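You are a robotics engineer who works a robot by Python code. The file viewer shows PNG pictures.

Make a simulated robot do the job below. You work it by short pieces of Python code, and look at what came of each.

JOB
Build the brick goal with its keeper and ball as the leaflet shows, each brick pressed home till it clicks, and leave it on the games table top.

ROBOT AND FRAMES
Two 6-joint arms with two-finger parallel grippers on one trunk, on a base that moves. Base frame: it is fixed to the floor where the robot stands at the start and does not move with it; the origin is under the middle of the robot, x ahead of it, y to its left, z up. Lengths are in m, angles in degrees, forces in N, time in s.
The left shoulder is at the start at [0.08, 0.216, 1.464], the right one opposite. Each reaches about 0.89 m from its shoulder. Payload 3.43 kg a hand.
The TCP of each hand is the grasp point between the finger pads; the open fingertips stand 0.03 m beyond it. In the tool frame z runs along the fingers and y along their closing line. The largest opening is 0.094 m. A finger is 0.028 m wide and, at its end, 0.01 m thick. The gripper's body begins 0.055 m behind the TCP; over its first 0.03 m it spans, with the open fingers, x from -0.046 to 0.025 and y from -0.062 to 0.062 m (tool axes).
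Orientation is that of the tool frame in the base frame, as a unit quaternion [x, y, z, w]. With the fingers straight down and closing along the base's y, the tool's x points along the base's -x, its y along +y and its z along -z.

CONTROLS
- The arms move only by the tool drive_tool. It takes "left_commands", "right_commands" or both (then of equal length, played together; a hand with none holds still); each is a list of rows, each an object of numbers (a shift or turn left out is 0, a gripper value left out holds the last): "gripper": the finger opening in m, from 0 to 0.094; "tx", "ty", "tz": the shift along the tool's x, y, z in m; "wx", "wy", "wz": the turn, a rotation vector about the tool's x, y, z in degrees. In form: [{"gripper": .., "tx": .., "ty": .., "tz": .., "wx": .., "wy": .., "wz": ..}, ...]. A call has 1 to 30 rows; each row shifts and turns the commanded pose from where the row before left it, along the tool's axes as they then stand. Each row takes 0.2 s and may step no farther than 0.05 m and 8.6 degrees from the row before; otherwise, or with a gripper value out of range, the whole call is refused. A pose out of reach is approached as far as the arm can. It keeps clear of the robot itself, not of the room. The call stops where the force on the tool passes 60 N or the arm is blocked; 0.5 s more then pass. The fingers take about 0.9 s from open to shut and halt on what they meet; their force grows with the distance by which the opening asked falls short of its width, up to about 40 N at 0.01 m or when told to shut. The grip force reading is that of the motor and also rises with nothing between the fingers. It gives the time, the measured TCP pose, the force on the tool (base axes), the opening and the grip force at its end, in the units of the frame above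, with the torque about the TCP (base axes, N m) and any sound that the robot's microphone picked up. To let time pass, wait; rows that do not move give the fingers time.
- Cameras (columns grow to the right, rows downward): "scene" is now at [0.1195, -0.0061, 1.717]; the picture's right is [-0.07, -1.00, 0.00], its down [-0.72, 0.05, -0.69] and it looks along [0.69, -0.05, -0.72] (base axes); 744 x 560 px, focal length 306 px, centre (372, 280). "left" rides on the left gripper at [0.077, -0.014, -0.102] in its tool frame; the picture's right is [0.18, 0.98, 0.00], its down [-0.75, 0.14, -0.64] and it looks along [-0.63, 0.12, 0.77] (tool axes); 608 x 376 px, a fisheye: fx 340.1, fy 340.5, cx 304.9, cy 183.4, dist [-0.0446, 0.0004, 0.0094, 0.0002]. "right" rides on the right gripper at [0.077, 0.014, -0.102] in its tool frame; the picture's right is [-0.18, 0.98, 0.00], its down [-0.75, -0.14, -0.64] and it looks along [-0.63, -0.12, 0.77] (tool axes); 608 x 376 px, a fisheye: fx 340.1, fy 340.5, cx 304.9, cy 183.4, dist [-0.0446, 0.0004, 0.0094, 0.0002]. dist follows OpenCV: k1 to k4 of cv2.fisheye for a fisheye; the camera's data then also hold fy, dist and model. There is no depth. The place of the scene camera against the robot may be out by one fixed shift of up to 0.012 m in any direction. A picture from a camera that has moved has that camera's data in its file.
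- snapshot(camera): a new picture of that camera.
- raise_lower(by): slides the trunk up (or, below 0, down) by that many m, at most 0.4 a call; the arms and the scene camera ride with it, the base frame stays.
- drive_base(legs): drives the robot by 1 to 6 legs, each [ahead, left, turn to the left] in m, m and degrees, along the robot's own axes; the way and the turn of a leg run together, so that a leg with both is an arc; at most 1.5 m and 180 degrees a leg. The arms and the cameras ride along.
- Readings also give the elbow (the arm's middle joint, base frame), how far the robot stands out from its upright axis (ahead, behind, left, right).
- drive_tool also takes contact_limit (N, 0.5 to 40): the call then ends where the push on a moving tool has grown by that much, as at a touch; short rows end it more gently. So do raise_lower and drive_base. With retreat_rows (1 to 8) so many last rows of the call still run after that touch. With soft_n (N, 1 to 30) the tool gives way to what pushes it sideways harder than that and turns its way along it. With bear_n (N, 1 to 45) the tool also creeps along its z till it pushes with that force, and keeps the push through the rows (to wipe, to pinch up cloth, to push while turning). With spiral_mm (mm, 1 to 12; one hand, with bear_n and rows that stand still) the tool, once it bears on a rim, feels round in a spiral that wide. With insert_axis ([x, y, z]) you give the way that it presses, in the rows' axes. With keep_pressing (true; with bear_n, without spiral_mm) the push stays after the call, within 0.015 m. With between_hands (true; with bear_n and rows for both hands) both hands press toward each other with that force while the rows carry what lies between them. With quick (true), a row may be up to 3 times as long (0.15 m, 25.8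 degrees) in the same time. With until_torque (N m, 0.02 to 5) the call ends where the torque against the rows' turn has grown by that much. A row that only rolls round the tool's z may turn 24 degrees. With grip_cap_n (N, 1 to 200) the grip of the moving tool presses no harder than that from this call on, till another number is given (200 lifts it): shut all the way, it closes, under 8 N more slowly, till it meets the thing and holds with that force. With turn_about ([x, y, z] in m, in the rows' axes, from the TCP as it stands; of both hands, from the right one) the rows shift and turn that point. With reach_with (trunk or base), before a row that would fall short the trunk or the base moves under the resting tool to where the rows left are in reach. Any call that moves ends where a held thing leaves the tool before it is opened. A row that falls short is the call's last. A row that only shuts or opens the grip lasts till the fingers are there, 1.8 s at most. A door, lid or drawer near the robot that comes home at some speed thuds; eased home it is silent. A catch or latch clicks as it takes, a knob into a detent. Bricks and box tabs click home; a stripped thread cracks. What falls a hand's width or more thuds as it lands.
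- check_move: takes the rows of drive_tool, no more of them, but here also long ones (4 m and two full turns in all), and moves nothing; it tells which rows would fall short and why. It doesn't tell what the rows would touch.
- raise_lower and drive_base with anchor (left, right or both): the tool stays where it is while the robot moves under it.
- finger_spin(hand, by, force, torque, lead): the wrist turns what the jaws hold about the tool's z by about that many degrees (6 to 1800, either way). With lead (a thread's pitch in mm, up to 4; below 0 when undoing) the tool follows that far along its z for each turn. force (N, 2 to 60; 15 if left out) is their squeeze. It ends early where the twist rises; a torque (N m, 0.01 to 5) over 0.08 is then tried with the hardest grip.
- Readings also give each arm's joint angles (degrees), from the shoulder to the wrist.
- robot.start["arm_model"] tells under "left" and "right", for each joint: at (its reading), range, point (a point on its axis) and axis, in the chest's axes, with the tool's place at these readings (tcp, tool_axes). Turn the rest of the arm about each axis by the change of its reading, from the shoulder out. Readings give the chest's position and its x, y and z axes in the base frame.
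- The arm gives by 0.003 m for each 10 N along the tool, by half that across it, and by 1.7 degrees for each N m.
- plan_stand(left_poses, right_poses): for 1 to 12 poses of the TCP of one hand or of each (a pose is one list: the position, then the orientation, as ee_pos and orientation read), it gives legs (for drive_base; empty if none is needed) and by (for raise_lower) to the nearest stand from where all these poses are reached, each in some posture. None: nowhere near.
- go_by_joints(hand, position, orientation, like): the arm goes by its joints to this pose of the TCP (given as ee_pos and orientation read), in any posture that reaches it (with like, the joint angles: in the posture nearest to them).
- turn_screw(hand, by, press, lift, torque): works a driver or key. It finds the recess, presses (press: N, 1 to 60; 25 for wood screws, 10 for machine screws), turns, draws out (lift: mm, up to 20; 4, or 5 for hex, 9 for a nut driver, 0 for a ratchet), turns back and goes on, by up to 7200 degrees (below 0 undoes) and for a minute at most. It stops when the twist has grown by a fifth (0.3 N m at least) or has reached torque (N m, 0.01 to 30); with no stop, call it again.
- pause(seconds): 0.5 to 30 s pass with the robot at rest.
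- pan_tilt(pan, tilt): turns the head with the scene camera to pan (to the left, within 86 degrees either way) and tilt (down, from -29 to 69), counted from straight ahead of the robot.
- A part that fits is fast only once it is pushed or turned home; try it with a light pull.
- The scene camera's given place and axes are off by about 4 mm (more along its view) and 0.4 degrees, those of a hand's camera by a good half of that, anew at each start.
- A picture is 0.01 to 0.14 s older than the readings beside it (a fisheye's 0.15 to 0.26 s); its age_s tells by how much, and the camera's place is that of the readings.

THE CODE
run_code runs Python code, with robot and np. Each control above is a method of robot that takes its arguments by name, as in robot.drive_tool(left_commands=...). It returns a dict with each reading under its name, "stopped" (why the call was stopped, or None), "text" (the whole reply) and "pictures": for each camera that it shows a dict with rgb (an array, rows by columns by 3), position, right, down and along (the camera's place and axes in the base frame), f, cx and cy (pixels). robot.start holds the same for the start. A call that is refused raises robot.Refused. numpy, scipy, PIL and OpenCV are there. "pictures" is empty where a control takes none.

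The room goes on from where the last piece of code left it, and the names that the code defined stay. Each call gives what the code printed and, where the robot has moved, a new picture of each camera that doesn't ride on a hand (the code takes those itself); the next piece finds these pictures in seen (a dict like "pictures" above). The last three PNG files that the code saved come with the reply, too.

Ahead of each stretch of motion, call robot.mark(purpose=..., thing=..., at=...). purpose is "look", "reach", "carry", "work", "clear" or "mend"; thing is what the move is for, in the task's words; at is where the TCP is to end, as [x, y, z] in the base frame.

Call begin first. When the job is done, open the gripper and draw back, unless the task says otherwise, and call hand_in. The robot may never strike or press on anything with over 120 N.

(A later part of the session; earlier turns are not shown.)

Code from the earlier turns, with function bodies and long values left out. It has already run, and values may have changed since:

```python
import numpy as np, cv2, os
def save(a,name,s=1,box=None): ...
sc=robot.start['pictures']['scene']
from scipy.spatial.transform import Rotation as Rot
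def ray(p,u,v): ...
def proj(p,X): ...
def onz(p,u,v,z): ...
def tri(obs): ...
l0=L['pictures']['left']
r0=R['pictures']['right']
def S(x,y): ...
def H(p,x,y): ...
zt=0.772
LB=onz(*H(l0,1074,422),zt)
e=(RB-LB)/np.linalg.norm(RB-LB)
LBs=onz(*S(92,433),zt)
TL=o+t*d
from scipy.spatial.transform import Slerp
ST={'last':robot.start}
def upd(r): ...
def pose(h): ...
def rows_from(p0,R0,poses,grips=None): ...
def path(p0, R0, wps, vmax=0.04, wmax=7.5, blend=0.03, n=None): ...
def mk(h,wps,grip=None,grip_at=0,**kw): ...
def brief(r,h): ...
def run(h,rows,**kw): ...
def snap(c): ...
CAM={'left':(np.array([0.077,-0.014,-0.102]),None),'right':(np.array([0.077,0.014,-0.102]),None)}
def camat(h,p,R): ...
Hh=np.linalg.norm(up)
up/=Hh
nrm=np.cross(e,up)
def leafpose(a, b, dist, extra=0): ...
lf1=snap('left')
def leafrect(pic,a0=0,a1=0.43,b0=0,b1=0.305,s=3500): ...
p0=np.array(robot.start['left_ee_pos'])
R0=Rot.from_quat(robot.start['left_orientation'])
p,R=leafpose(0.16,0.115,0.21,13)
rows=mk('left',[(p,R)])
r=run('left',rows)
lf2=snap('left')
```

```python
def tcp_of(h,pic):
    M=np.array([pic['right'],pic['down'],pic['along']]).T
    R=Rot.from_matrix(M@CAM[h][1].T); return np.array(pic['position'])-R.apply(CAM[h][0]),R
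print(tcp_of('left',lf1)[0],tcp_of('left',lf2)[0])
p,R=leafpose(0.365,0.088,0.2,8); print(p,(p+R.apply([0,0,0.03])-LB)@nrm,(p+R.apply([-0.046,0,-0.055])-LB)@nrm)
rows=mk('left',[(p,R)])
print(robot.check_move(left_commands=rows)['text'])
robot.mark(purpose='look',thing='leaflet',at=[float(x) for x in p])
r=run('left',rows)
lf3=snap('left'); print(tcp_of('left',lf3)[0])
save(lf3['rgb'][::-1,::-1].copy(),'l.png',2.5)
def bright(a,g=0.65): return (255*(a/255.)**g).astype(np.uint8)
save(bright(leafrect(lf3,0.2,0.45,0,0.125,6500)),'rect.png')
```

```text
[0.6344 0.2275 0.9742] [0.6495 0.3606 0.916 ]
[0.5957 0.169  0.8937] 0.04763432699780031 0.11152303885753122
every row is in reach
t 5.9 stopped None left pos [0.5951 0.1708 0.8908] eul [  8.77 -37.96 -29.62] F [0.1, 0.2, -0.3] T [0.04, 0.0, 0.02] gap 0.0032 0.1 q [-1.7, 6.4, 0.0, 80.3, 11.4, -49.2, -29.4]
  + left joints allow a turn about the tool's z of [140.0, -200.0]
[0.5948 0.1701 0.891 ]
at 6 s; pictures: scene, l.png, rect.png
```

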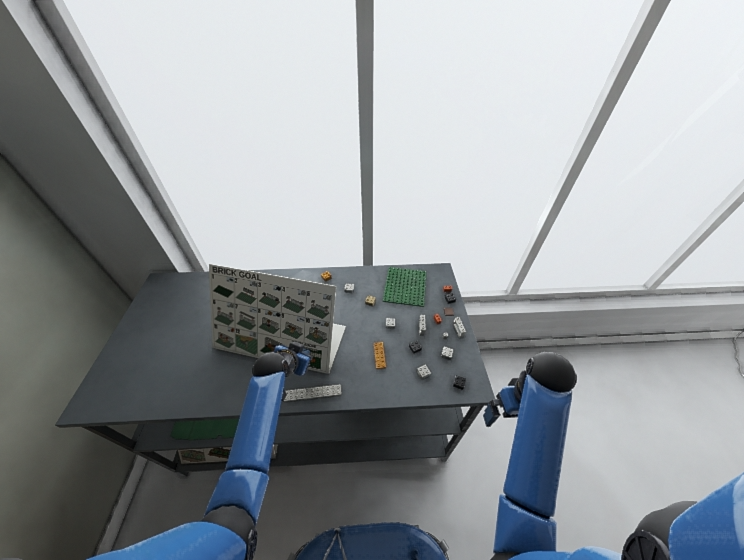

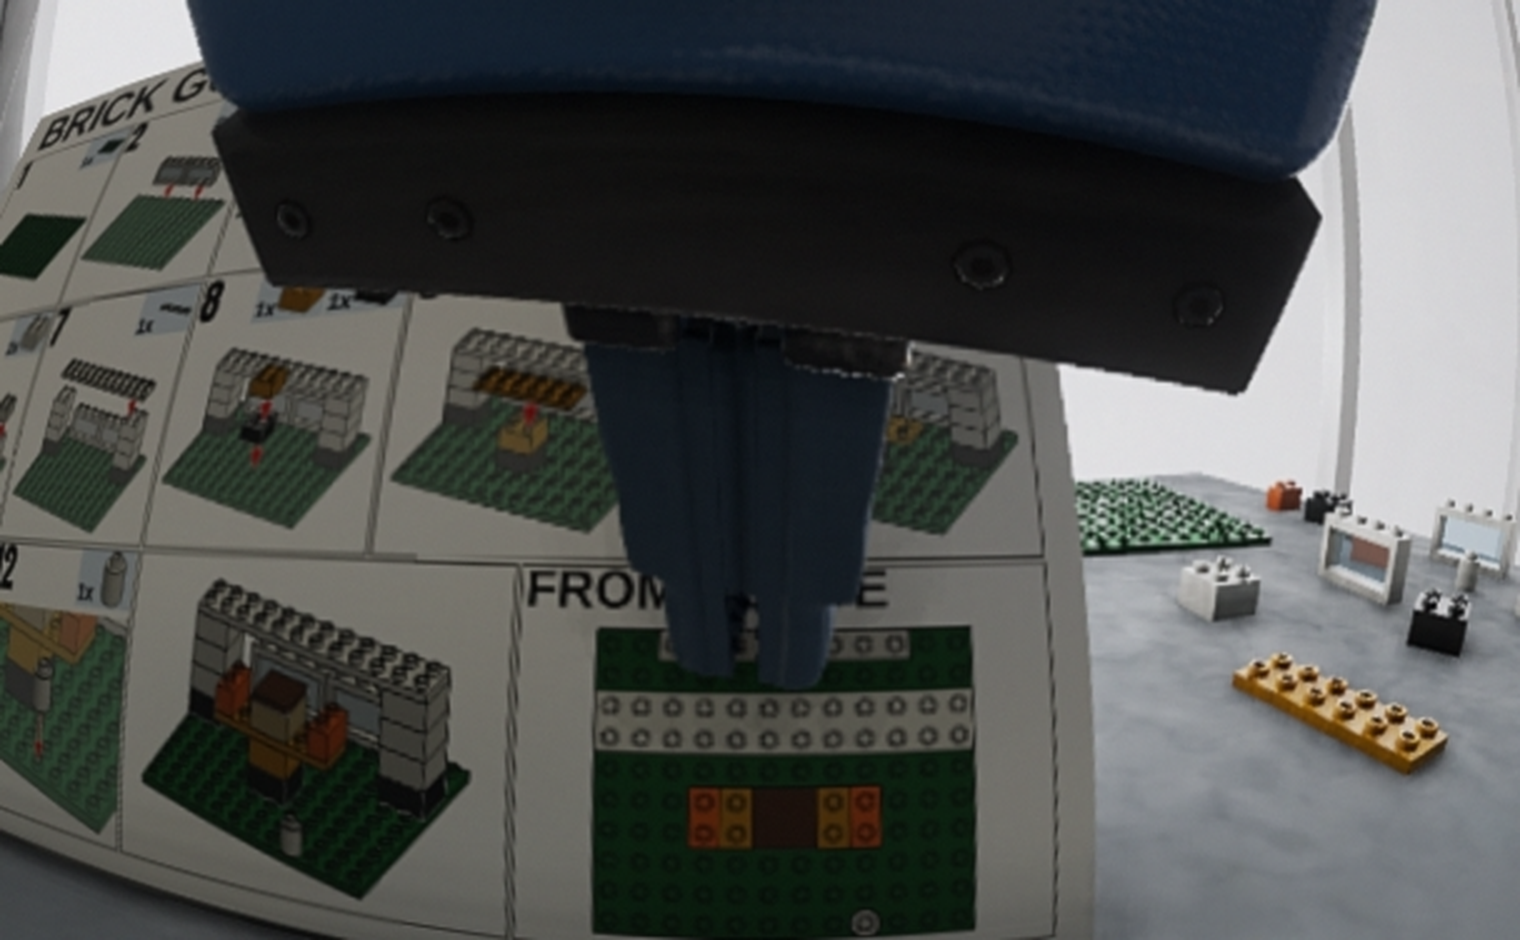

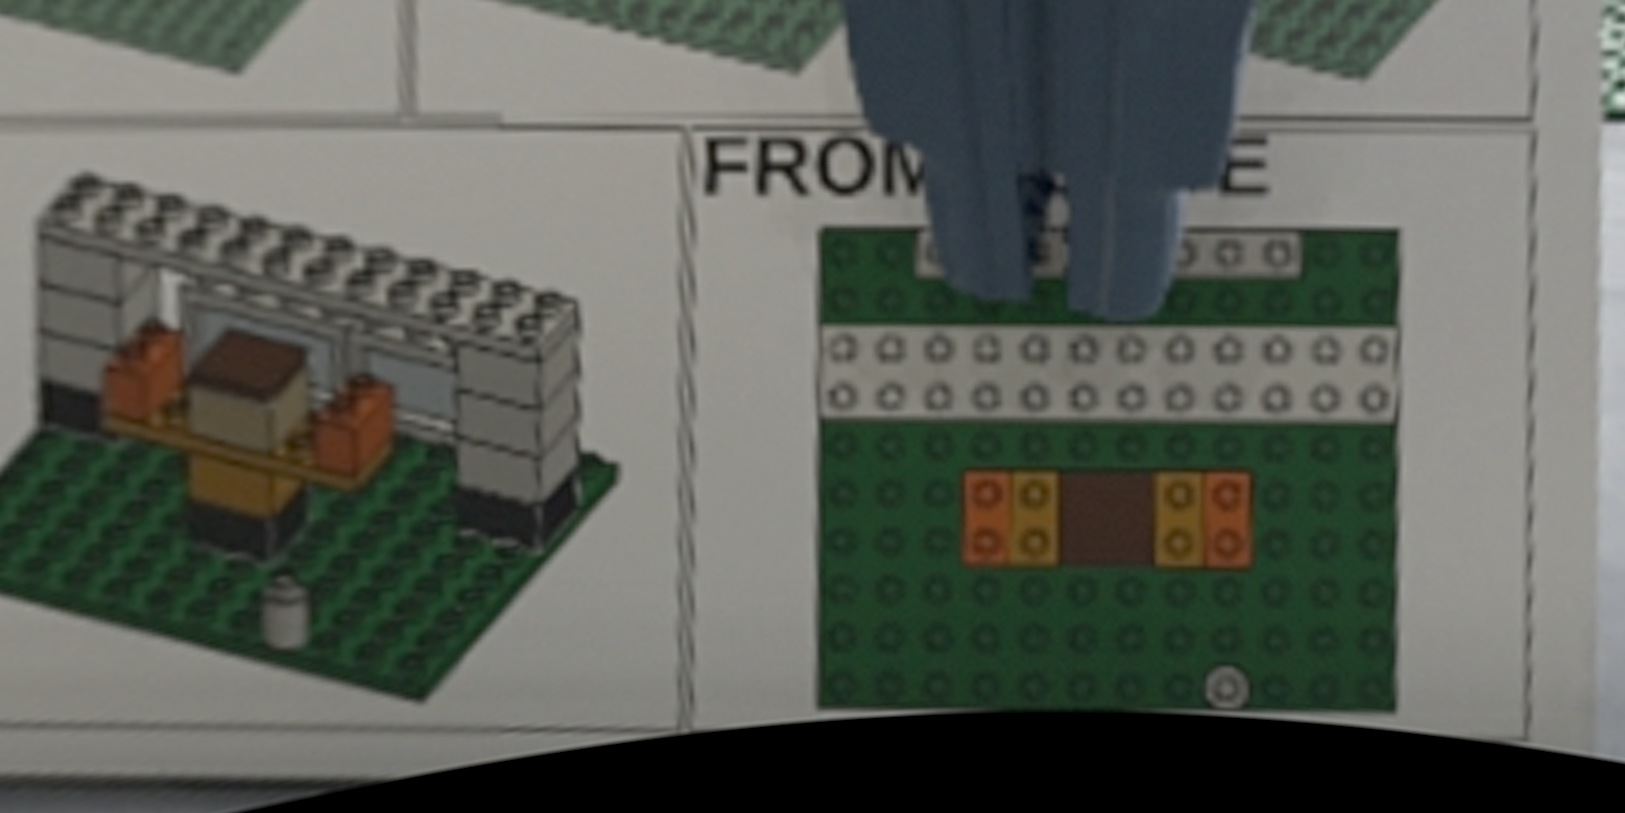

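```python
s1=snap('scene')
save(bright(s1['rgb'],0.8),'sc.png',6,(270,250,510,420))
save(bright(s1['rgb'],0.7),'sc2.png',3,(40,380,520,560))
r1=snap('right')
save(bright(r1['rgb'][::-1,::-1].copy(),0.8),'r.png',5,(0,30,250,260))
items=dict(yel=(545,140),w1=(637,183),tan=(722,237),w2=(801,324),or1=(1031,188),bk1=(1041,227),tile=(1036,286),or2=(990,310),win1=(930,320),win2=(1078,335),ball=(1022,375),bk2=(902,422),w3=(1030,444),w4=(935,517),bk3=(1080,562),p6=(759,460))
for k,q in items.items():
    X=onz(*S(*q),zt+(0.005 if k in('tile','p6') else 0.045 if 'win' in k else 0.02)); print(k,X)
for z in (0.2,0.3,0.4): print('base front',onz(sc,370,523,z))
for X in ([1.04,0.16],[0.97,0.06],[0.97,-0.2],[0.95,-0.38]):
    t=robot.plan_stand(left_poses=[[X[0],X[1],0.81,0,1,0,0]]); print(X,'L',t['text'])
    t=robot.plan_stand(right_poses=[[X[0],X[1],0.81,0,1,0,0]]); print(X,'R',t['text'])
```

```text
yel [1.0431 0.1283 0.792 ]
w1 [0.9746 0.0318 0.792 ]
tan [ 0.8966 -0.0506  0.792 ]
w2 [ 0.7869 -0.1171  0.792 ]
or1 [ 0.9408 -0.3698  0.792 ]
bk1 [ 0.8884 -0.3673  0.792 ]
tile [ 0.8274 -0.3503  0.777 ]
or2 [ 0.7911 -0.2951  0.792 ]
win1 [ 0.7655 -0.2308  0.817 ]
win2 [ 0.7403 -0.3599  0.817 ]
ball [ 0.718  -0.3083  0.792 ]
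bk2 [ 0.6773 -0.1933  0.792 ]
w3 [ 0.6486 -0.299   0.792 ]
w4 [ 0.5872 -0.2056  0.792 ]
bk3 [ 0.5411 -0.3137  0.792 ]
p6 [ 0.6574 -0.0675  0.777 ]
base front [ 0.257  -0.0075  0.2   ]
base front [ 0.248  -0.0074  0.3   ]
base front [ 0.2389 -0.0073  0.4   ]
[1.04, 0.16] L legs: None
by: None
[1.04, 0.16] R legs: None
by: None
[0.97, 0.06] L legs: [[0.15, -0.075, 0.0], [0.0, 0.0, -30.0]]
by: -0.4
[0.97, 0.06] R legs: [[0.15, 0.15, 0.0], [0.0, 0.0, 30.0]]
by: -0.4
[0.97, -0.2] L legs: [[0.675, -0.75, 0.0]]
by: -0.1
[0.97, -0.2] R legs: [[0.15, 0.0, 0.0], [0.0, 0.0, 30.0]]
by: -0.4
[0.95, -0.38] L legs: [[0.6, -0.75, 0.0]]
by: 0.0
[0.95, -0.38] R legs: [[0.45, -0.75, 0.0], [0.0, 0.0, 60.0]]
by: -0.2
at 6 s; pictures: scene, sc.png, sc2.png, r.png
```

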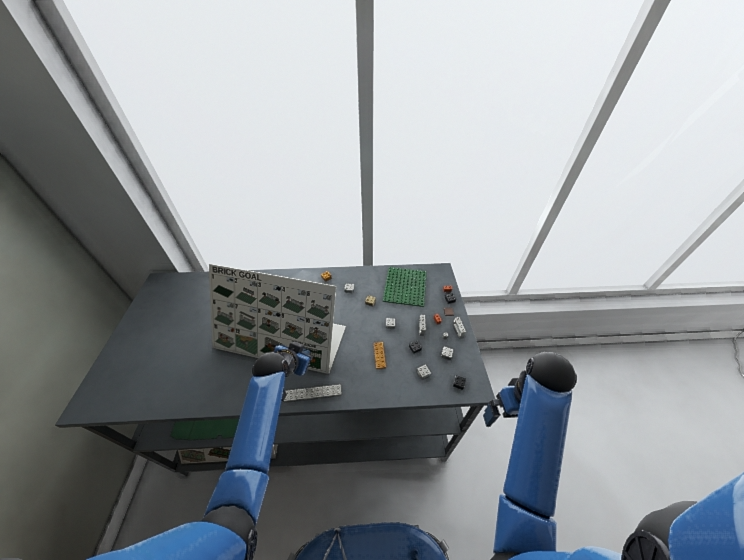

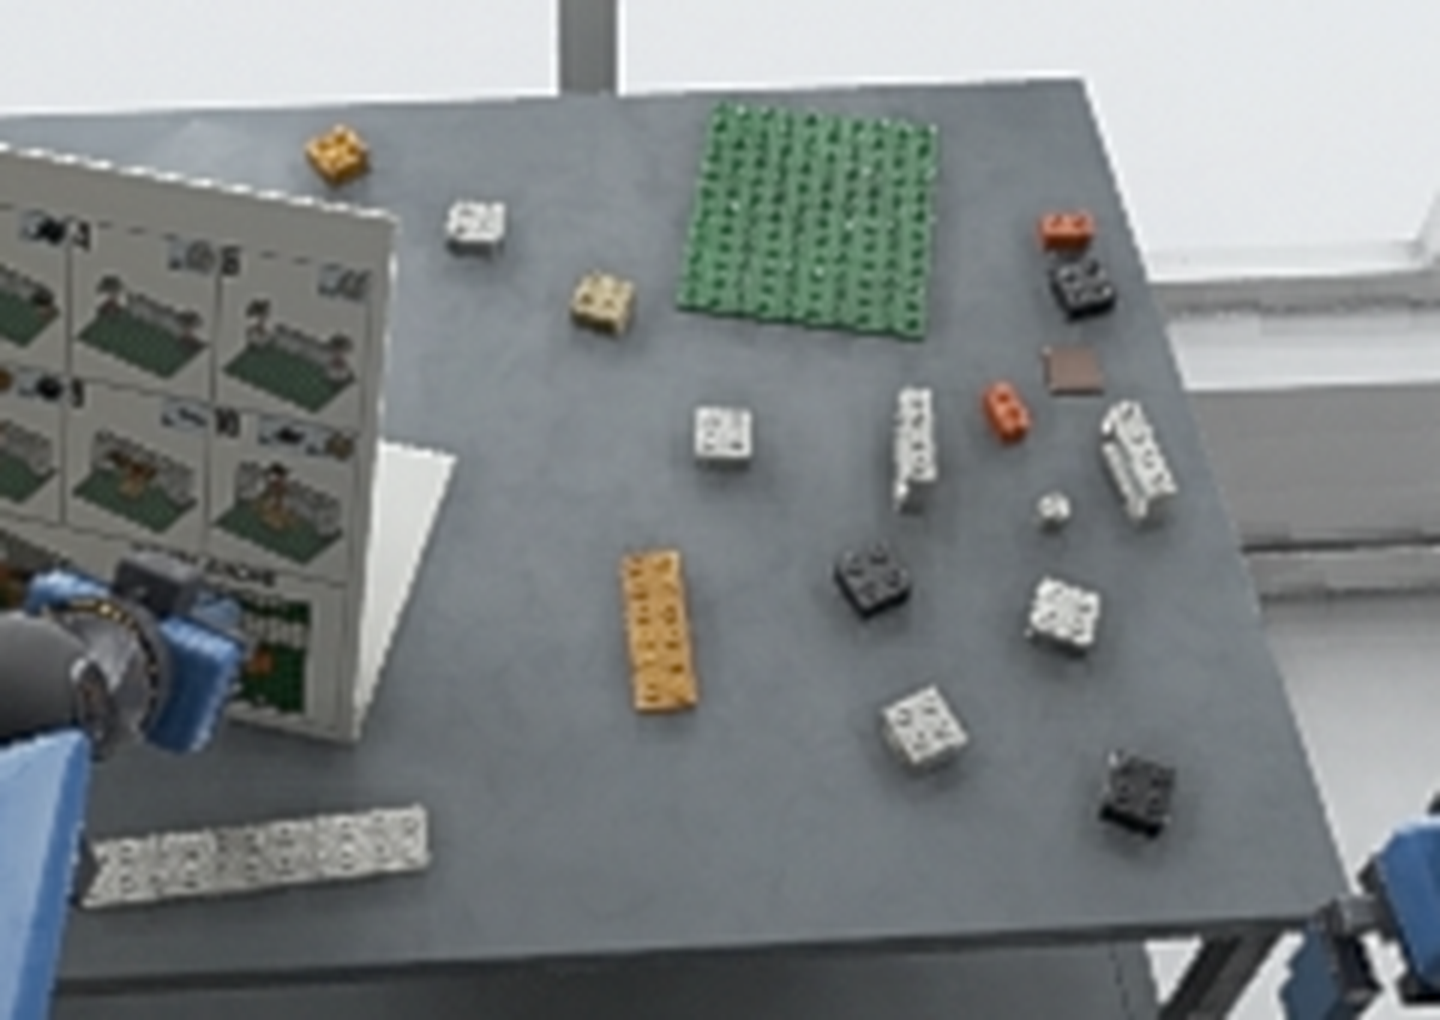

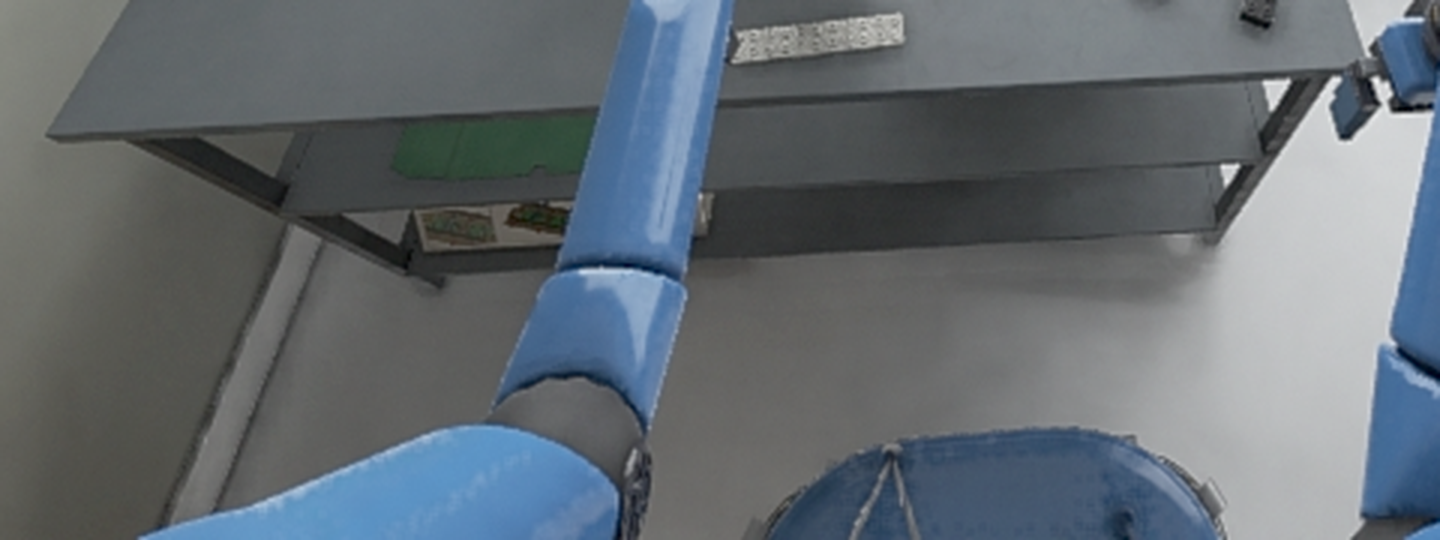

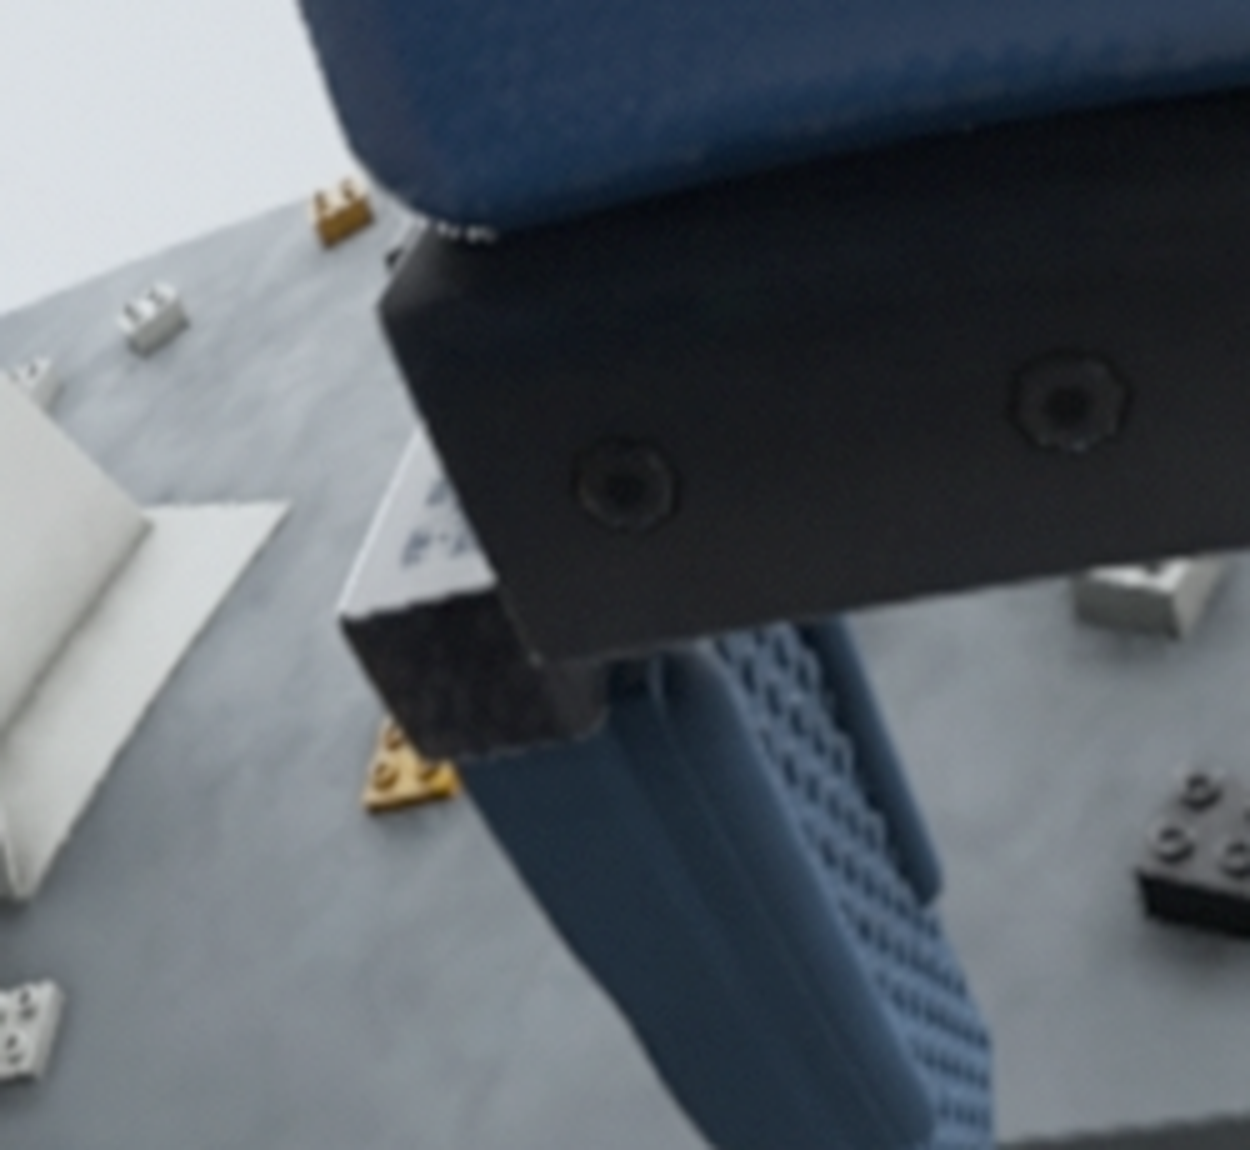

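```python
def Fl(p,x,y,s,ox=0,oy=0): # flipped zoom coords -> obs
    return (p,607-(ox+(x+0.5)/s-0.5),375-(oy+(y+0.5)/s-0.5))
for q in [(340,212),(152,318),(25,385)]:
    print(q,onz(*Fl(r1,*q,5,0,30),zt+0.01))
print('leaf base back corner',onz(*Fl(r1,292,502,5,0,30),zt),'front',onz(*Fl(r1,22,900,5,0,30),zt))
def S2(x,y): return (s1,40+x/3-0.33,380+y/3-0.33)
print('leg R',onz(*S2(1208,244),0),'leg L',onz(*S2(440,288),0))
for z in (0.08,0.12,0.16,0.2): print(z,onz(*S2(1215,231),z),onz(*S2(410,275),z))
for z in (0.4,0.45,0.5): print(z,onz(*S2(1258,162),z),onz(*S2(283,213),z))
for z in (0.15,0.25,0.35): print(z,[onz(*S2(*q),z)[:2] for q in [(750,540),(830,460),(900,437),(1060,428),(1140,445),(1220,500)]])
print('wall',onz(s1,480,350,0),onz(s1,735,338,0), onz(s1,480,343,0))
save(bright(s1['rgb'],0.9),'sc.png',3,(440,240,744,560))
save(bright(r1['rgb'][::-1,::-1].copy(),0.8),'r.png',2.4)
```

```text
(340, 212) [1.0334 0.1333 0.782 ]
(152, 318) [0.9825 0.2411 0.782 ]
(25, 385) [0.9609 0.3297 0.782 ]
leaf base back corner [0.7821 0.056  0.772 ] front [0.5946 0.116  0.772 ]
leg R [ 0.4924 -0.3801  0.    ] leg L [0.5129 0.8637 0.    ]
0.08 [ 0.4923 -0.3779  0.08  ] [0.5154 0.8754 0.08  ]
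0.12 [ 0.4832 -0.3688  0.12  ] [0.5057 0.8538 0.12  ]
0.16 [ 0.4741 -0.3597  0.16  ] [0.496  0.8323 0.16  ]
0.2 [ 0.465  -0.3506  0.2   ] [0.4863 0.8107 0.2   ]
0.4 [ 0.4969 -0.3816  0.4   ] [0.5202 0.8929 0.4   ]
0.45 [ 0.4825 -0.3674  0.45  ] [0.505  0.8587 0.45  ]
0.5 [ 0.4682 -0.3531  0.5   ] [0.4898 0.8246 0.5   ]
0.15 [array([0.173 , 0.3023]), array([0.2446, 0.2063]), array([0.2623, 0.1144]), array([ 0.2575, -0.1   ]), array([ 0.2327, -0.2041]), array([ 0.1711, -0.2974])]
0.25 [array([0.1696, 0.2827]), array([0.2366, 0.1928]), array([0.2532, 0.1067]), array([ 0.2487, -0.094 ]), array([ 0.2255, -0.1915]), array([ 0.1678, -0.2788])]
0.35 [array([0.1662, 0.263 ]), array([0.2287, 0.1792]), array([0.2441, 0.099 ]), array([ 0.2399, -0.088 ]), array([ 0.2182, -0.1789]), array([ 0.1645, -0.2602])]
wall [ 1.0921 -0.7592  0.    ] [ 1.0682 -2.4554  0.    ] [ 1.1426 -0.7751  0.    ]
at 6 s; pictures: sc.png, r.png
```

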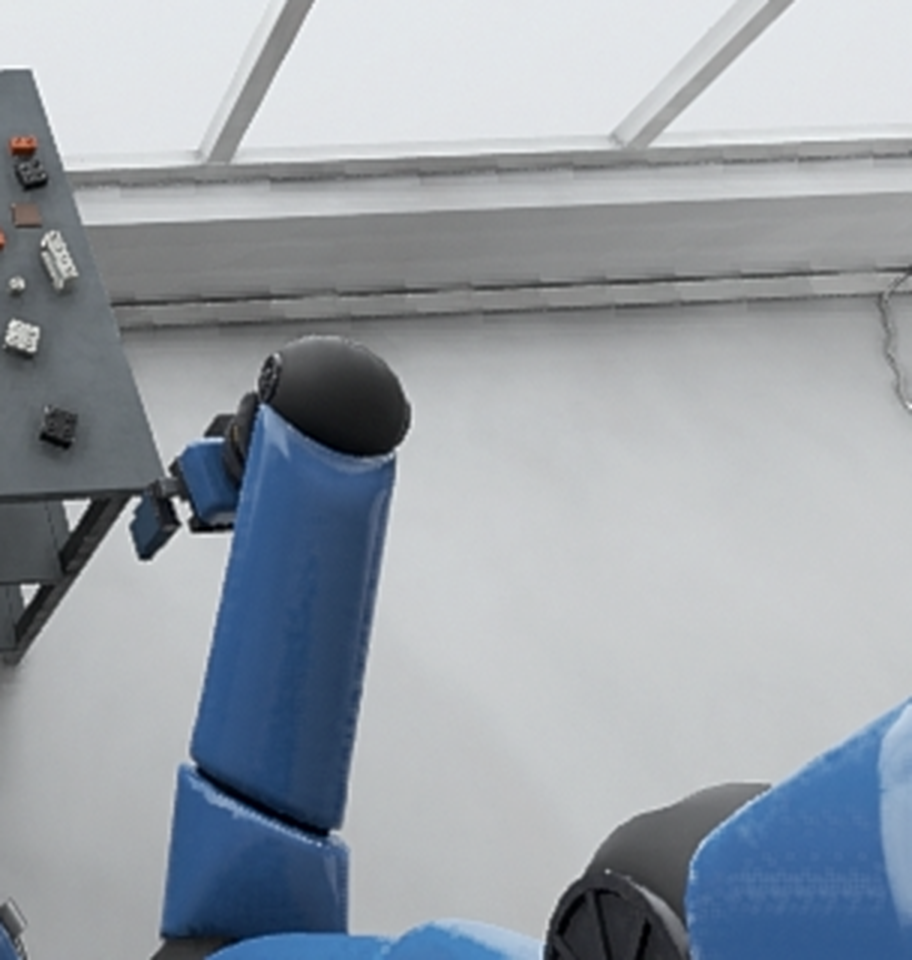

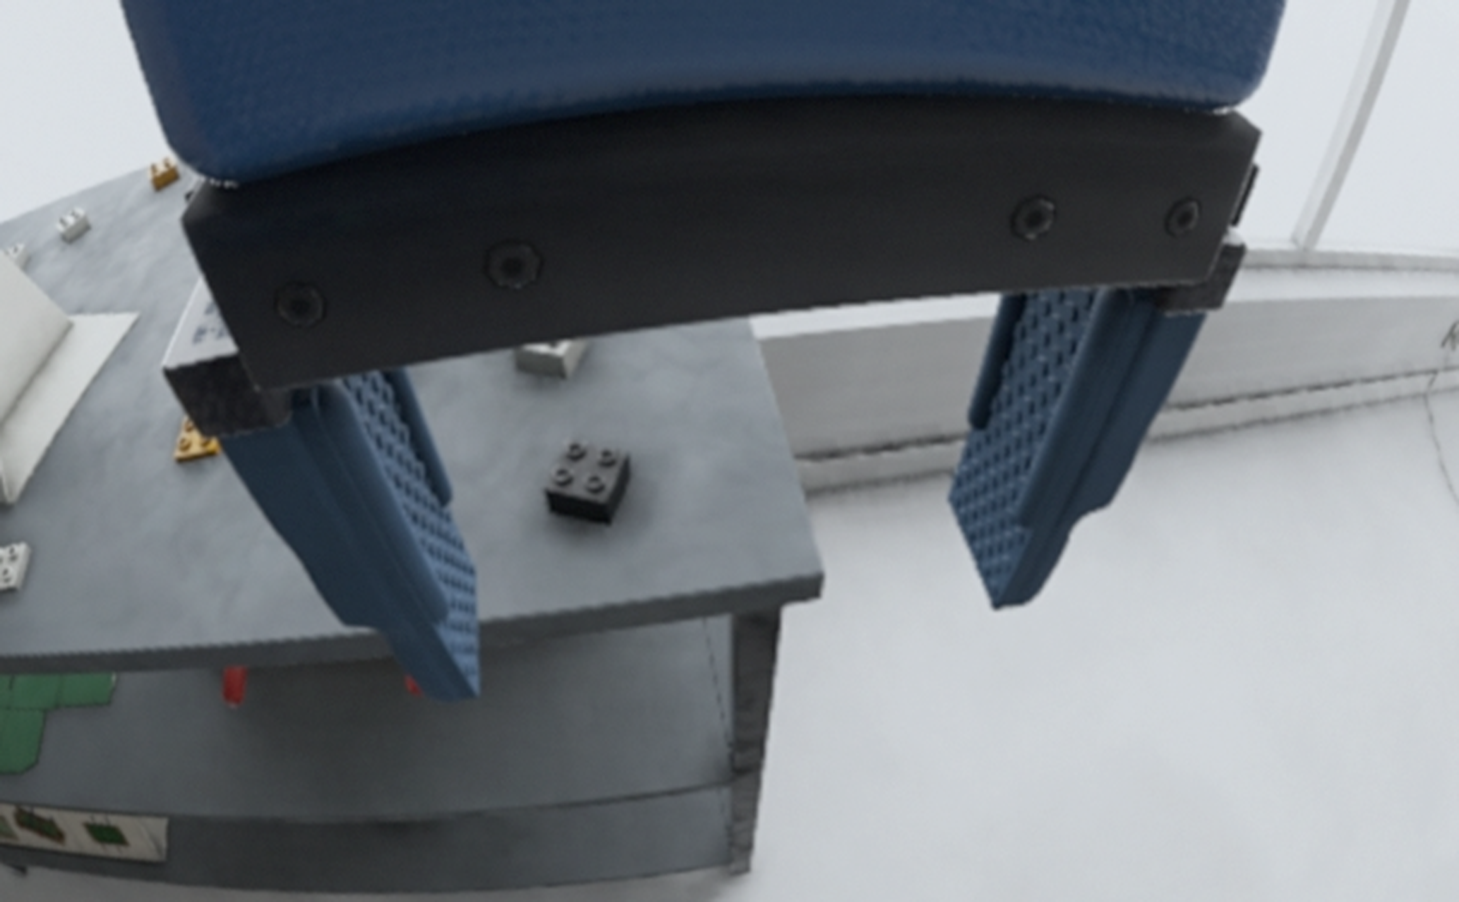

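```python
def S6(x,y): return (s1,270+(x+.5)/6-.5,250+(y+.5)/6-.5)
print('TR',tri([S6(396,213),Fl(lf2,1378,160,2.5)]))
print('TL',tri([S(78,97),Fl(lf1,95,302,2.5)]))
print('RB',tri([S6(357,742),H(l0,678,197),Fl(r1,22,900,5,0,30)]))
# finger profile on plane tool x=+0.014 in lf1
ct=camat('left',np.zeros(3),Rot.identity())
def ontoolx(c,u,v,x):
    o,d=ray(c,u,v); return o+d*(x-o[0])/d[0]
for q in [(680,668),(668,640),(665,585),(632,570),(610,470),(587,345),(565,310),(735,675),(760,680),(820,678),(828,640),(828,608),(858,603),(872,500),(892,378),(908,345)]:
    _,u,v=Fl(lf1,*q,2.5); print(q,ontoolx(ct,u,v,0.014),ontoolx(ct,u,v,0.0))
save(bright(lf3['rgb'][::-1,::-1].copy(),0.5),'a.png',7,(210,110,380,290))
save(bright(lf3['rgb'][::-1,::-1].copy(),1.0),'b.png',8,(425,180,608,320))
save(bright(l0['rgb'][::-1,::-1].copy(),0.6),'c.png',4,(60,90,560,300))
```

```text
TR (array([0.7305, 0.0562, 1.0515]), [array([1.4, 1.9]), array([4.8, 3.8])])
TL (array([0.8612, 0.4631, 1.0474]), [array([ 0.1, -0. ]), array([0.2, 0. ])])
RB (array([0.5899, 0.1018, 0.7829]), [array([0.1, 2. ]), array([1.5, 1.9]), array([-0.7,  2.8])])
(680, 668) [0.014  0.0108 0.0248] [0.     0.0164 0.0536]
(668, 640) [0.014  0.0121 0.0156] [0.     0.018  0.0423]
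(665, 585) [ 0.014   0.011  -0.0009] [0.     0.0167 0.0221]
(632, 570) [ 0.014   0.0156 -0.0033] [0.     0.0223 0.0191]
(610, 470) [ 0.014   0.0158 -0.0248] [ 0.      0.0226 -0.0073]
(587, 345) [ 0.014   0.0158 -0.0448] [ 0.      0.0225 -0.0318]
(565, 310) [ 0.014   0.0175 -0.0493] [ 0.      0.0247 -0.0374]
(735, 675) [0.014  0.0014 0.0238] [0.     0.0049 0.0523]
(760, 680) [ 0.014  -0.0028  0.024 ] [ 0.     -0.0002  0.0527]
(820, 678) [ 0.014  -0.0125  0.0198] [ 0.     -0.0122  0.0475]
(828, 640) [ 0.014  -0.0128  0.0071] [ 0.     -0.0126  0.0319]
(828, 608) [ 0.014  -0.0122 -0.0018] [ 0.     -0.0118  0.021 ]
(858, 603) [ 0.014  -0.0161 -0.0042] [ 0.     -0.0167  0.018 ]
(872, 500) [ 0.014  -0.0156 -0.0264] [ 0.     -0.016  -0.0093]
(892, 378) [ 0.014  -0.0156 -0.0455] [ 0.     -0.016  -0.0327]
(908, 345) [ 0.014  -0.0167 -0.05  ] [ 0.     -0.0173 -0.0382]
at 6 s; pictures: a.png, b.png, c.png
```

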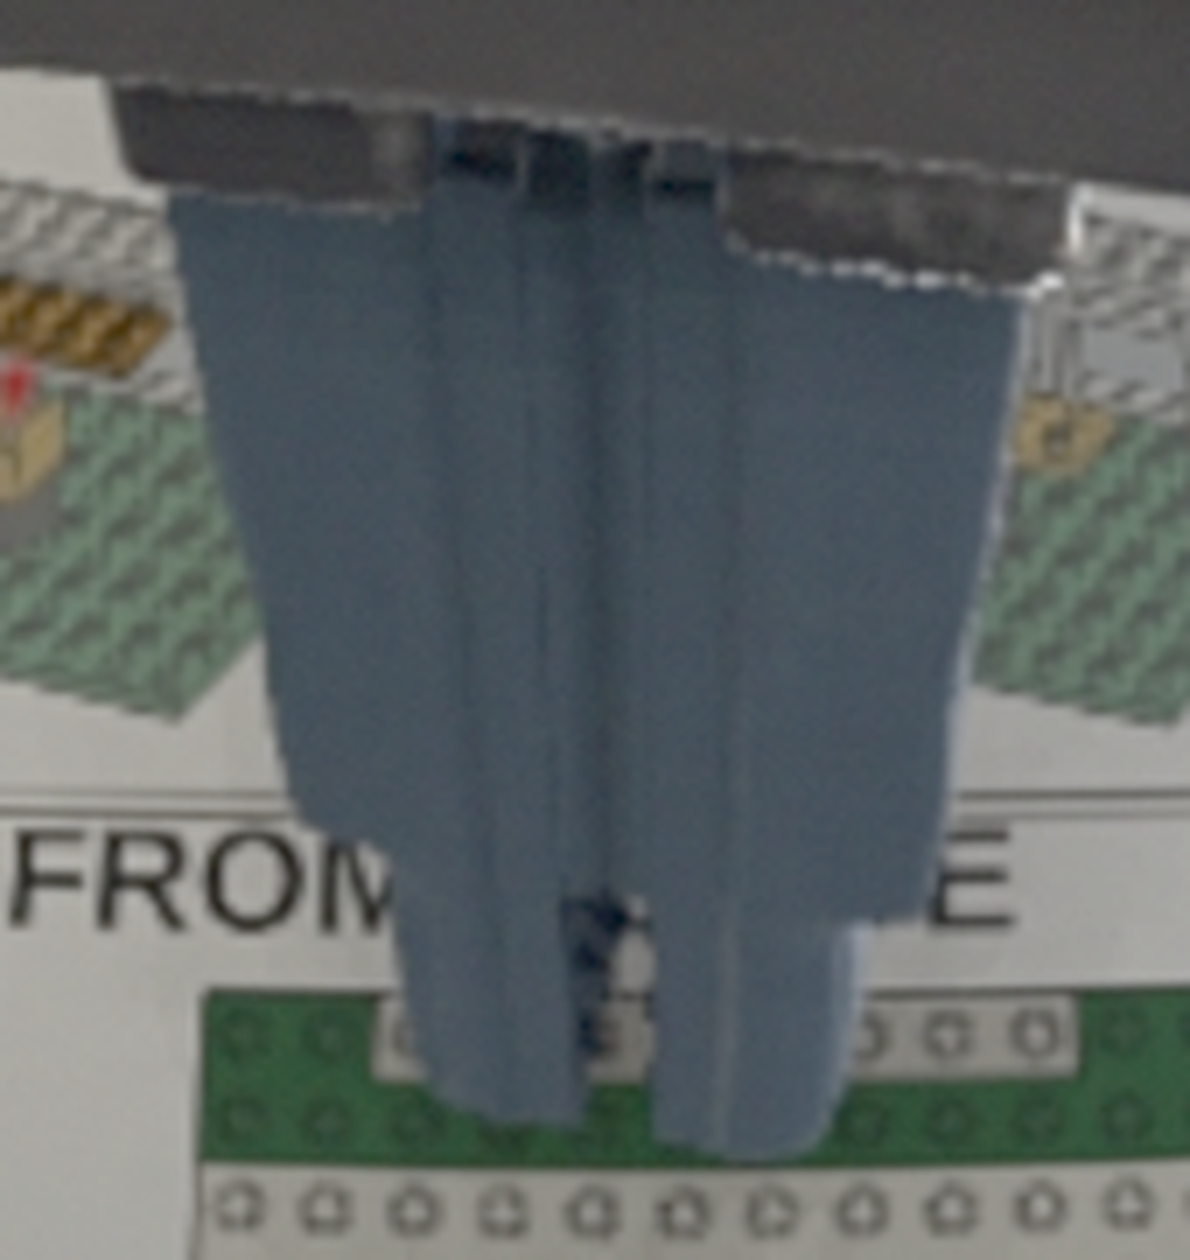

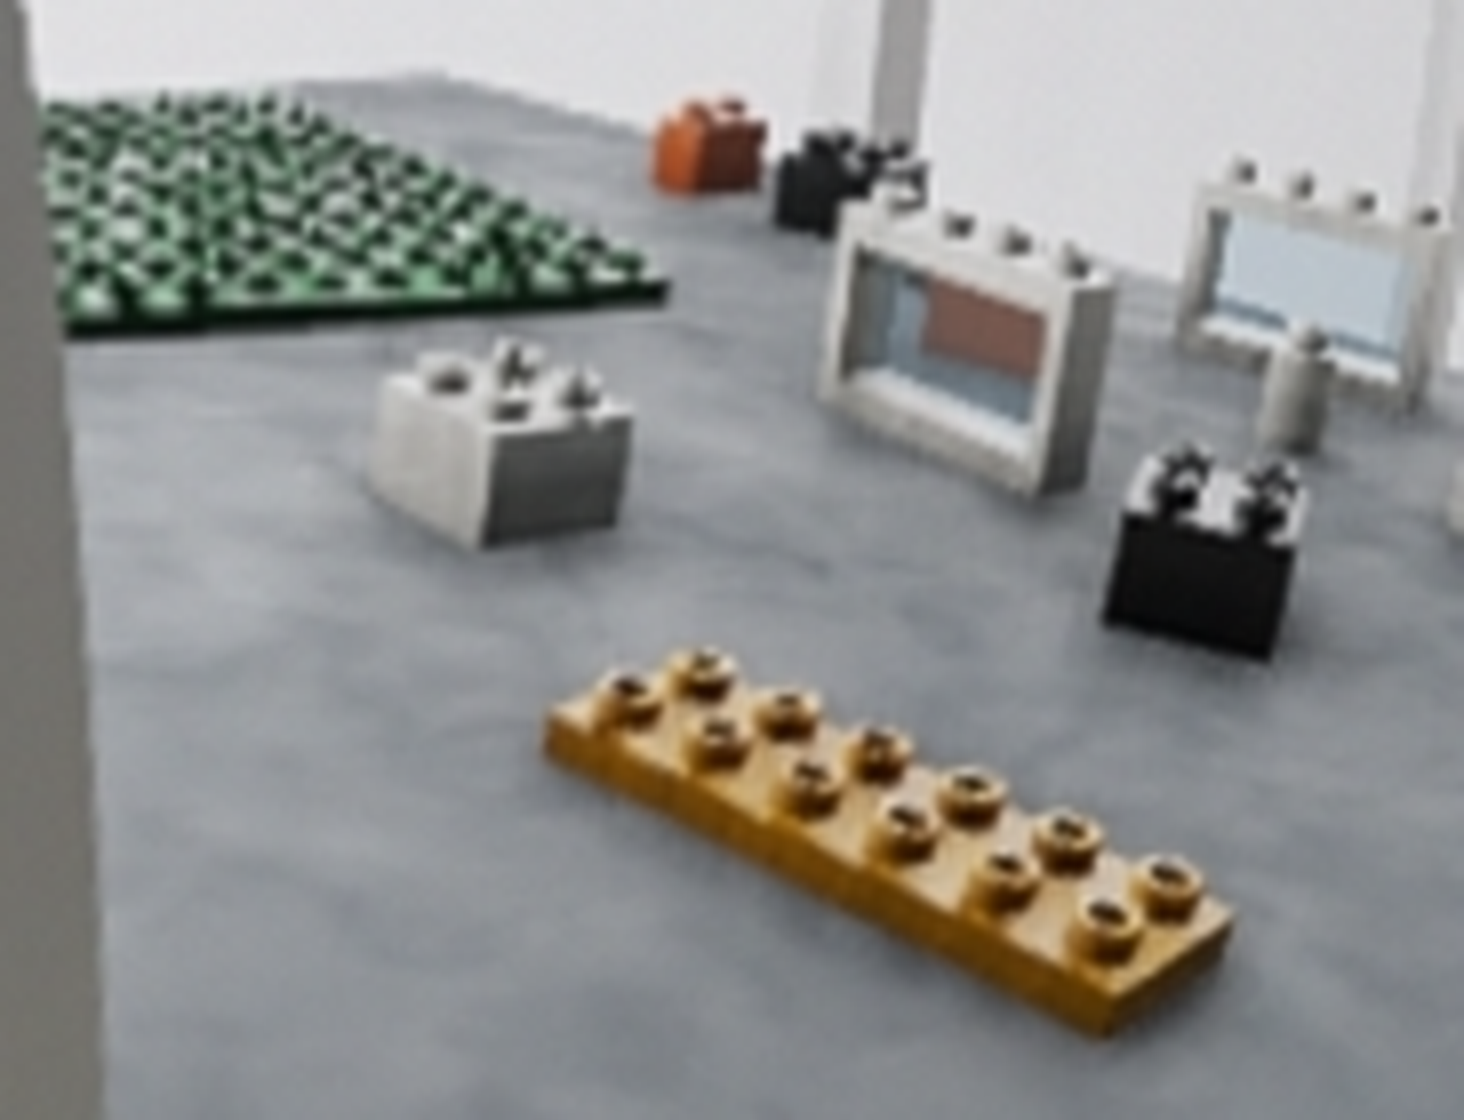

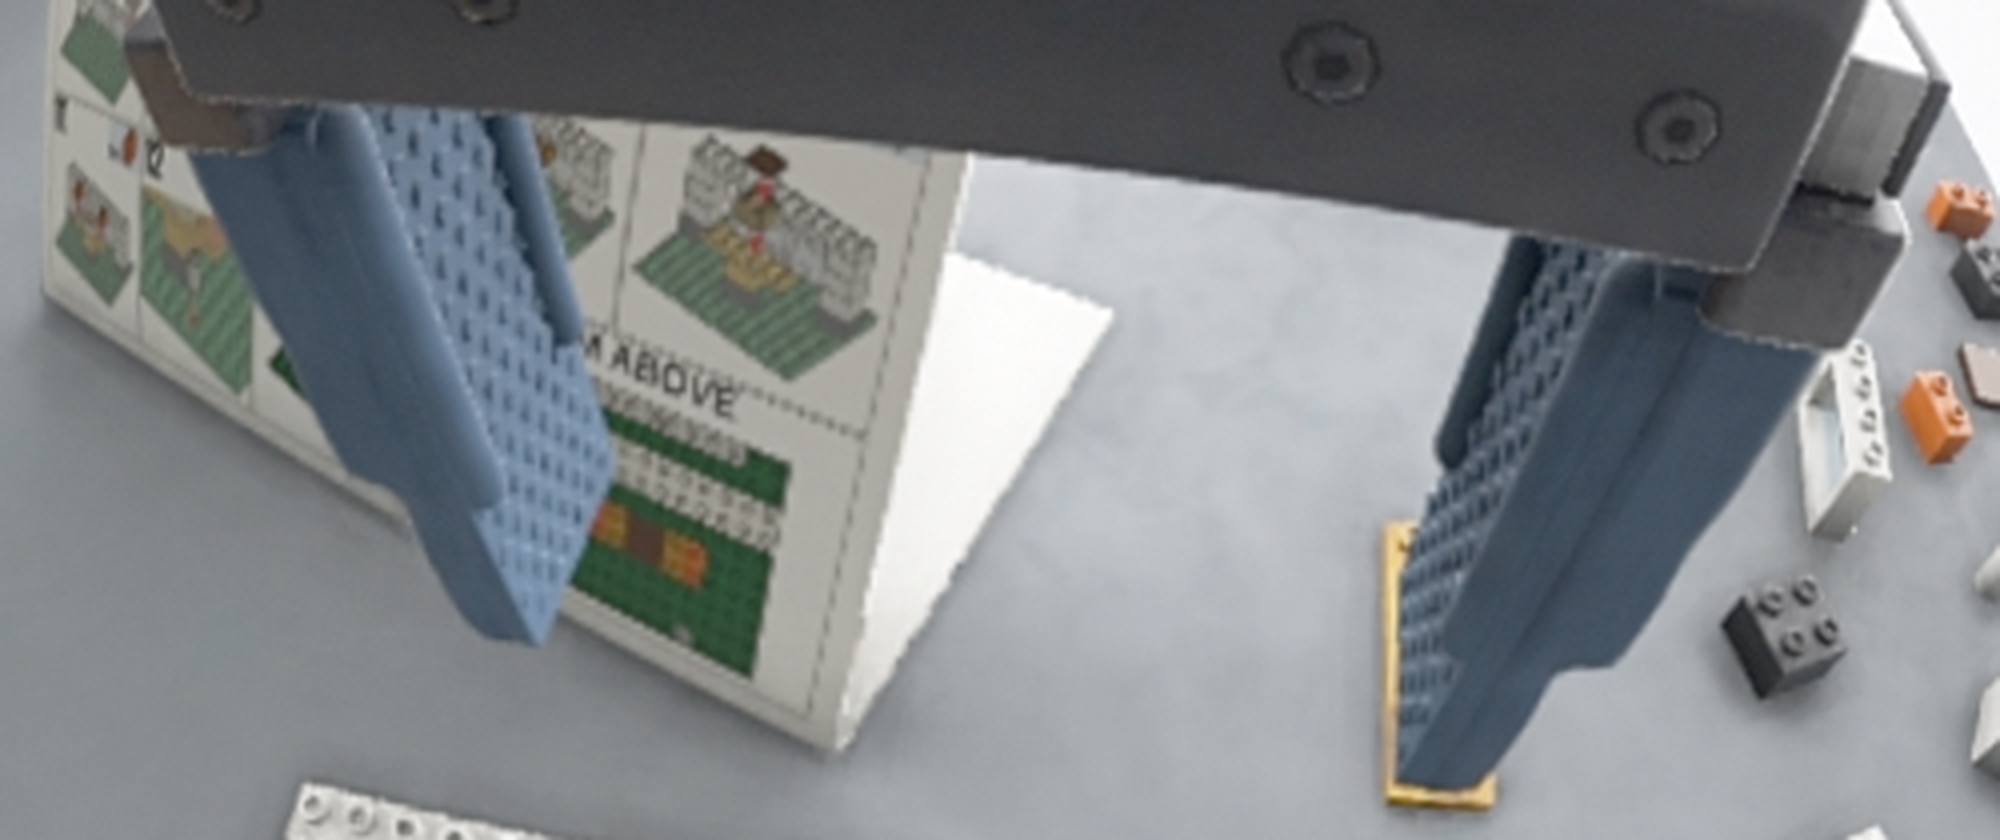

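```python
from scipy.optimize import least_squares
zt=0.781
AM=robot.start['arm_model']
def fk(h,q,full=False):
    m=AM[h]; R=np.eye(3); t=np.zeros(3); pts=[]
    for i in range(7):
        P=np.array(m['point'][i]); pts.append(R@P+t)
        a=np.array(m['axis'][i])
        if np.linalg.norm(a)<0.5: continue
        Ri=Rot.from_rotvec(a/np.linalg.norm(a)*np.radians(q[i]-m['at'][i])).as_matrix()
        t=t+R@(P-Ri@P); R=R@Ri
    p=R@np.array(m['tcp'])+t; Rt=Rot.from_matrix(R@np.array(m['tool_axes']).T)
    return (p,Rt,np.array(pts)) if full else (p,Rt)
def chest(r=None):
    r=r or ST['last']; return np.array(r['chest position']),Rot.from_matrix(np.array(r['chest axes']).T)
IDX=[0,1,3,4,5,6]
def ik(h,p,R,q0,ch=None):
    c,C=ch or chest(); pl=C.inv().apply(np.array(p)-c); Rl=C.inv()*R
    rg=np.array(AM[h]['range'])[IDX]
    def f(x):
        q=np.zeros(7); q[IDX]=x; a,A=fk(h,q); return np.r_[(a-pl)*1000,(A.inv()*Rl).as_rotvec()*200]
    s=least_squares(f,np.clip(np.array(q0,float)[IDX],rg[:,0]+.01,rg[:,1]-.01),bounds=(rg[:,0],rg[:,1]))
    q=np.zeros(7); q[IDX]=s.x; pts=fk(h,q,True)[2]
    return q,np.linalg.norm(s.fun),C.apply(pts[3])+c
DOWN=Rot.from_quat([0,1,0,0])
def ori(yaw,tilt=0,flip=False):
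    # yaw: heading of the tool (camera behind it unless flipped); tilt: fingers lean ahead along that heading
    R=Rot.from_euler('z',yaw,degrees=True)*Rot.from_euler('y',-tilt,degrees=True)*DOWN
    return R*Rot.from_euler('z',180,degrees=True) if flip else R
r=upd(robot.pause(seconds=0.5)); brief(r,'left')
c,C=chest(); p,R=fk('left',r['left_joint angles']); print('fk',C.apply(p)+c)
pic=snap('left'); print(tcp_of('left',pic)[0]); pp,RR=pose('left'); print(RR.inv().apply(pic['position']-pp))
for ys in (-0.72,-0.74):
  for zs in (1.10,1.15):
    for tilt in (48,52,56):
        ch=(np.array([0.80,ys,zs]),Rot.identity()); R=ori(98,tilt,True)
        p=np.array([0.955,0.32,zt+0.014])-R.apply([0,0,0.024])
        best=min([ik('left',p,R,[85,70,0,20,0,-30,s],ch) for s in(160,-160)],key=lambda t:t[1])
        print(ys,zs,tilt,np.round(best[0]),round(best[1],1),best[2])
print(ik('right',[0.19,-0.25,0.86],ori(-15),r['right_joint angles']))
print(ik('left',[0.10,0.60,1.03],ori(90,15),r['left_joint angles']))
for x in (0.8,0.825):
  for y in (0.29,0.31,0.33):
    print(robot.plan_stand(left_poses=[[0.955,y,0.81]+list(ori(98,55,True).as_quat())])['text'].replace('\n',' '))
  break
```

```text
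t 6.4 stopped None left pos [0.5952 0.1707 0.8905] eul [  8.56 -37.9  -29.42] F [-0.1, -0.3, 0.0] T [-0.01, 0.01, 0.01] gap 0.0032 0.2 q [-1.6, 6.4, 0.0, 80.1, 11.6, -49.2, -29.6]
  + left_mean force [0.06, 0.0, 0.0]
  + right_mean force [0.18, 0.09, -0.16]
fk [0.5967 0.1713 0.8913]
[0.5943 0.1699 0.8898]
[ 0.0766 -0.0146 -0.1017]
-0.72 1.1 48 [  81.   66.    0.   24.  -18.  -45. -156.] 0.0 [ 0.9313 -0.1626  0.9847]
-0.72 1.1 52 [  81.   61.    0.   33.  -19.  -44. -155.] 0.0 [ 0.9311 -0.1741  0.9551]
-0.72 1.1 56 [  81.   57.    0.   37.  -21.  -42. -154.] 0.0 [ 0.931  -0.1835  0.9353]
-0.72 1.15 48 [  82.   67.    0.   12.  -22.  -34. -151.] 8.3 [ 0.9309 -0.16    1.0426]
-0.72 1.15 52 [  81.   66.    0.   12.  -27.  -30. -146.] 3.2 [ 0.9325 -0.1623  1.0362]
-0.72 1.15 56 [  81.   62.    0.   18.  -30.  -29. -143.] 0.0 [ 0.933  -0.1709  1.0133]
-0.74 1.1 48 [  82.   71.    0.   12.  -19.  -37. -154.] 13.8 [ 0.93   -0.1728  1.0185]
-0.74 1.1 52 [  82.   70.    0.   12.  -23.  -33. -150.] 7.9 [ 0.9317 -0.1745  1.0125]
-0.74 1.1 56 [  81.   69.    0.   12.  -29.  -30. -145.] 3.0 [ 0.9333 -0.1765  1.0058]
-0.74 1.15 48 [  82.   67.    0.   12.  -21.  -32. -152.] 25.5 [ 0.9281 -0.1796  1.0427]
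-0.74 1.15 52 [  82.   66.    0.   12.  -25.  -28. -147.] 20.6 [ 0.9294 -0.1817  1.0368]
-0.74 1.15 56 [  81.   65.    0.   12.  -32.  -25. -142.] 16.8 [ 0.9306 -0.184   1.0304]
(array([ 18.172 , -37.772 ,   0.    , 118.1629,   0.0022, -80.3883,  -3.1813]), np.float64(4.4393202263352686e-13), array([-0.1016, -0.1543,  1.1545]))
(array([  86.789 ,    0.034 ,    0.    ,  119.9737,   -0.852 , -105.0218,    2.8822]), np.float64(6.259251544210165e-14), array([0.0836, 0.2539, 1.1013]))
legs: None by: None
legs: None by: None
legs: None by: None
at 6 s; pictures: scene
```

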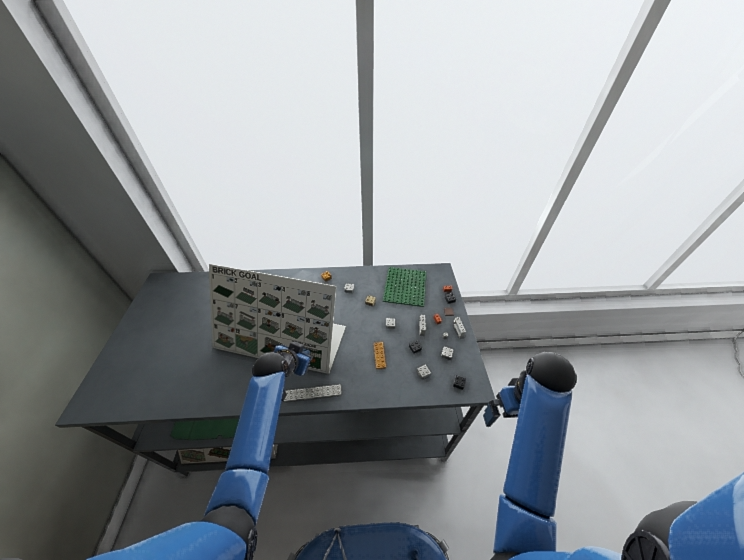

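```python
robot.mark(purpose='look',thing='floor beside the games table',at=[float(x) for x in pose('left')[0]])
r=upd(robot.pan_tilt(pan=-70,tilt=55)); sR=snap('scene'); save(sR['rgb'],'a.png',1.6)
r=upd(robot.pan_tilt(pan=78,tilt=52)); sL=snap('scene'); print({k:v for k,v in sL.items() if k!='rgb'})
```

```text
{'position': array([0.0478, 0.0813, 1.7085]), 'right': array([ 0.9776, -0.2103, -0.0002]), 'down': array([-0.1659, -0.7707, -0.6152]), 'along': array([ 0.1292,  0.6014, -0.7884]), 'f': 306.2, 'cx': 372.0, 'cy': 280.0, 'age_s': 0.03}
at 11 s; pictures: scene, a.png
```

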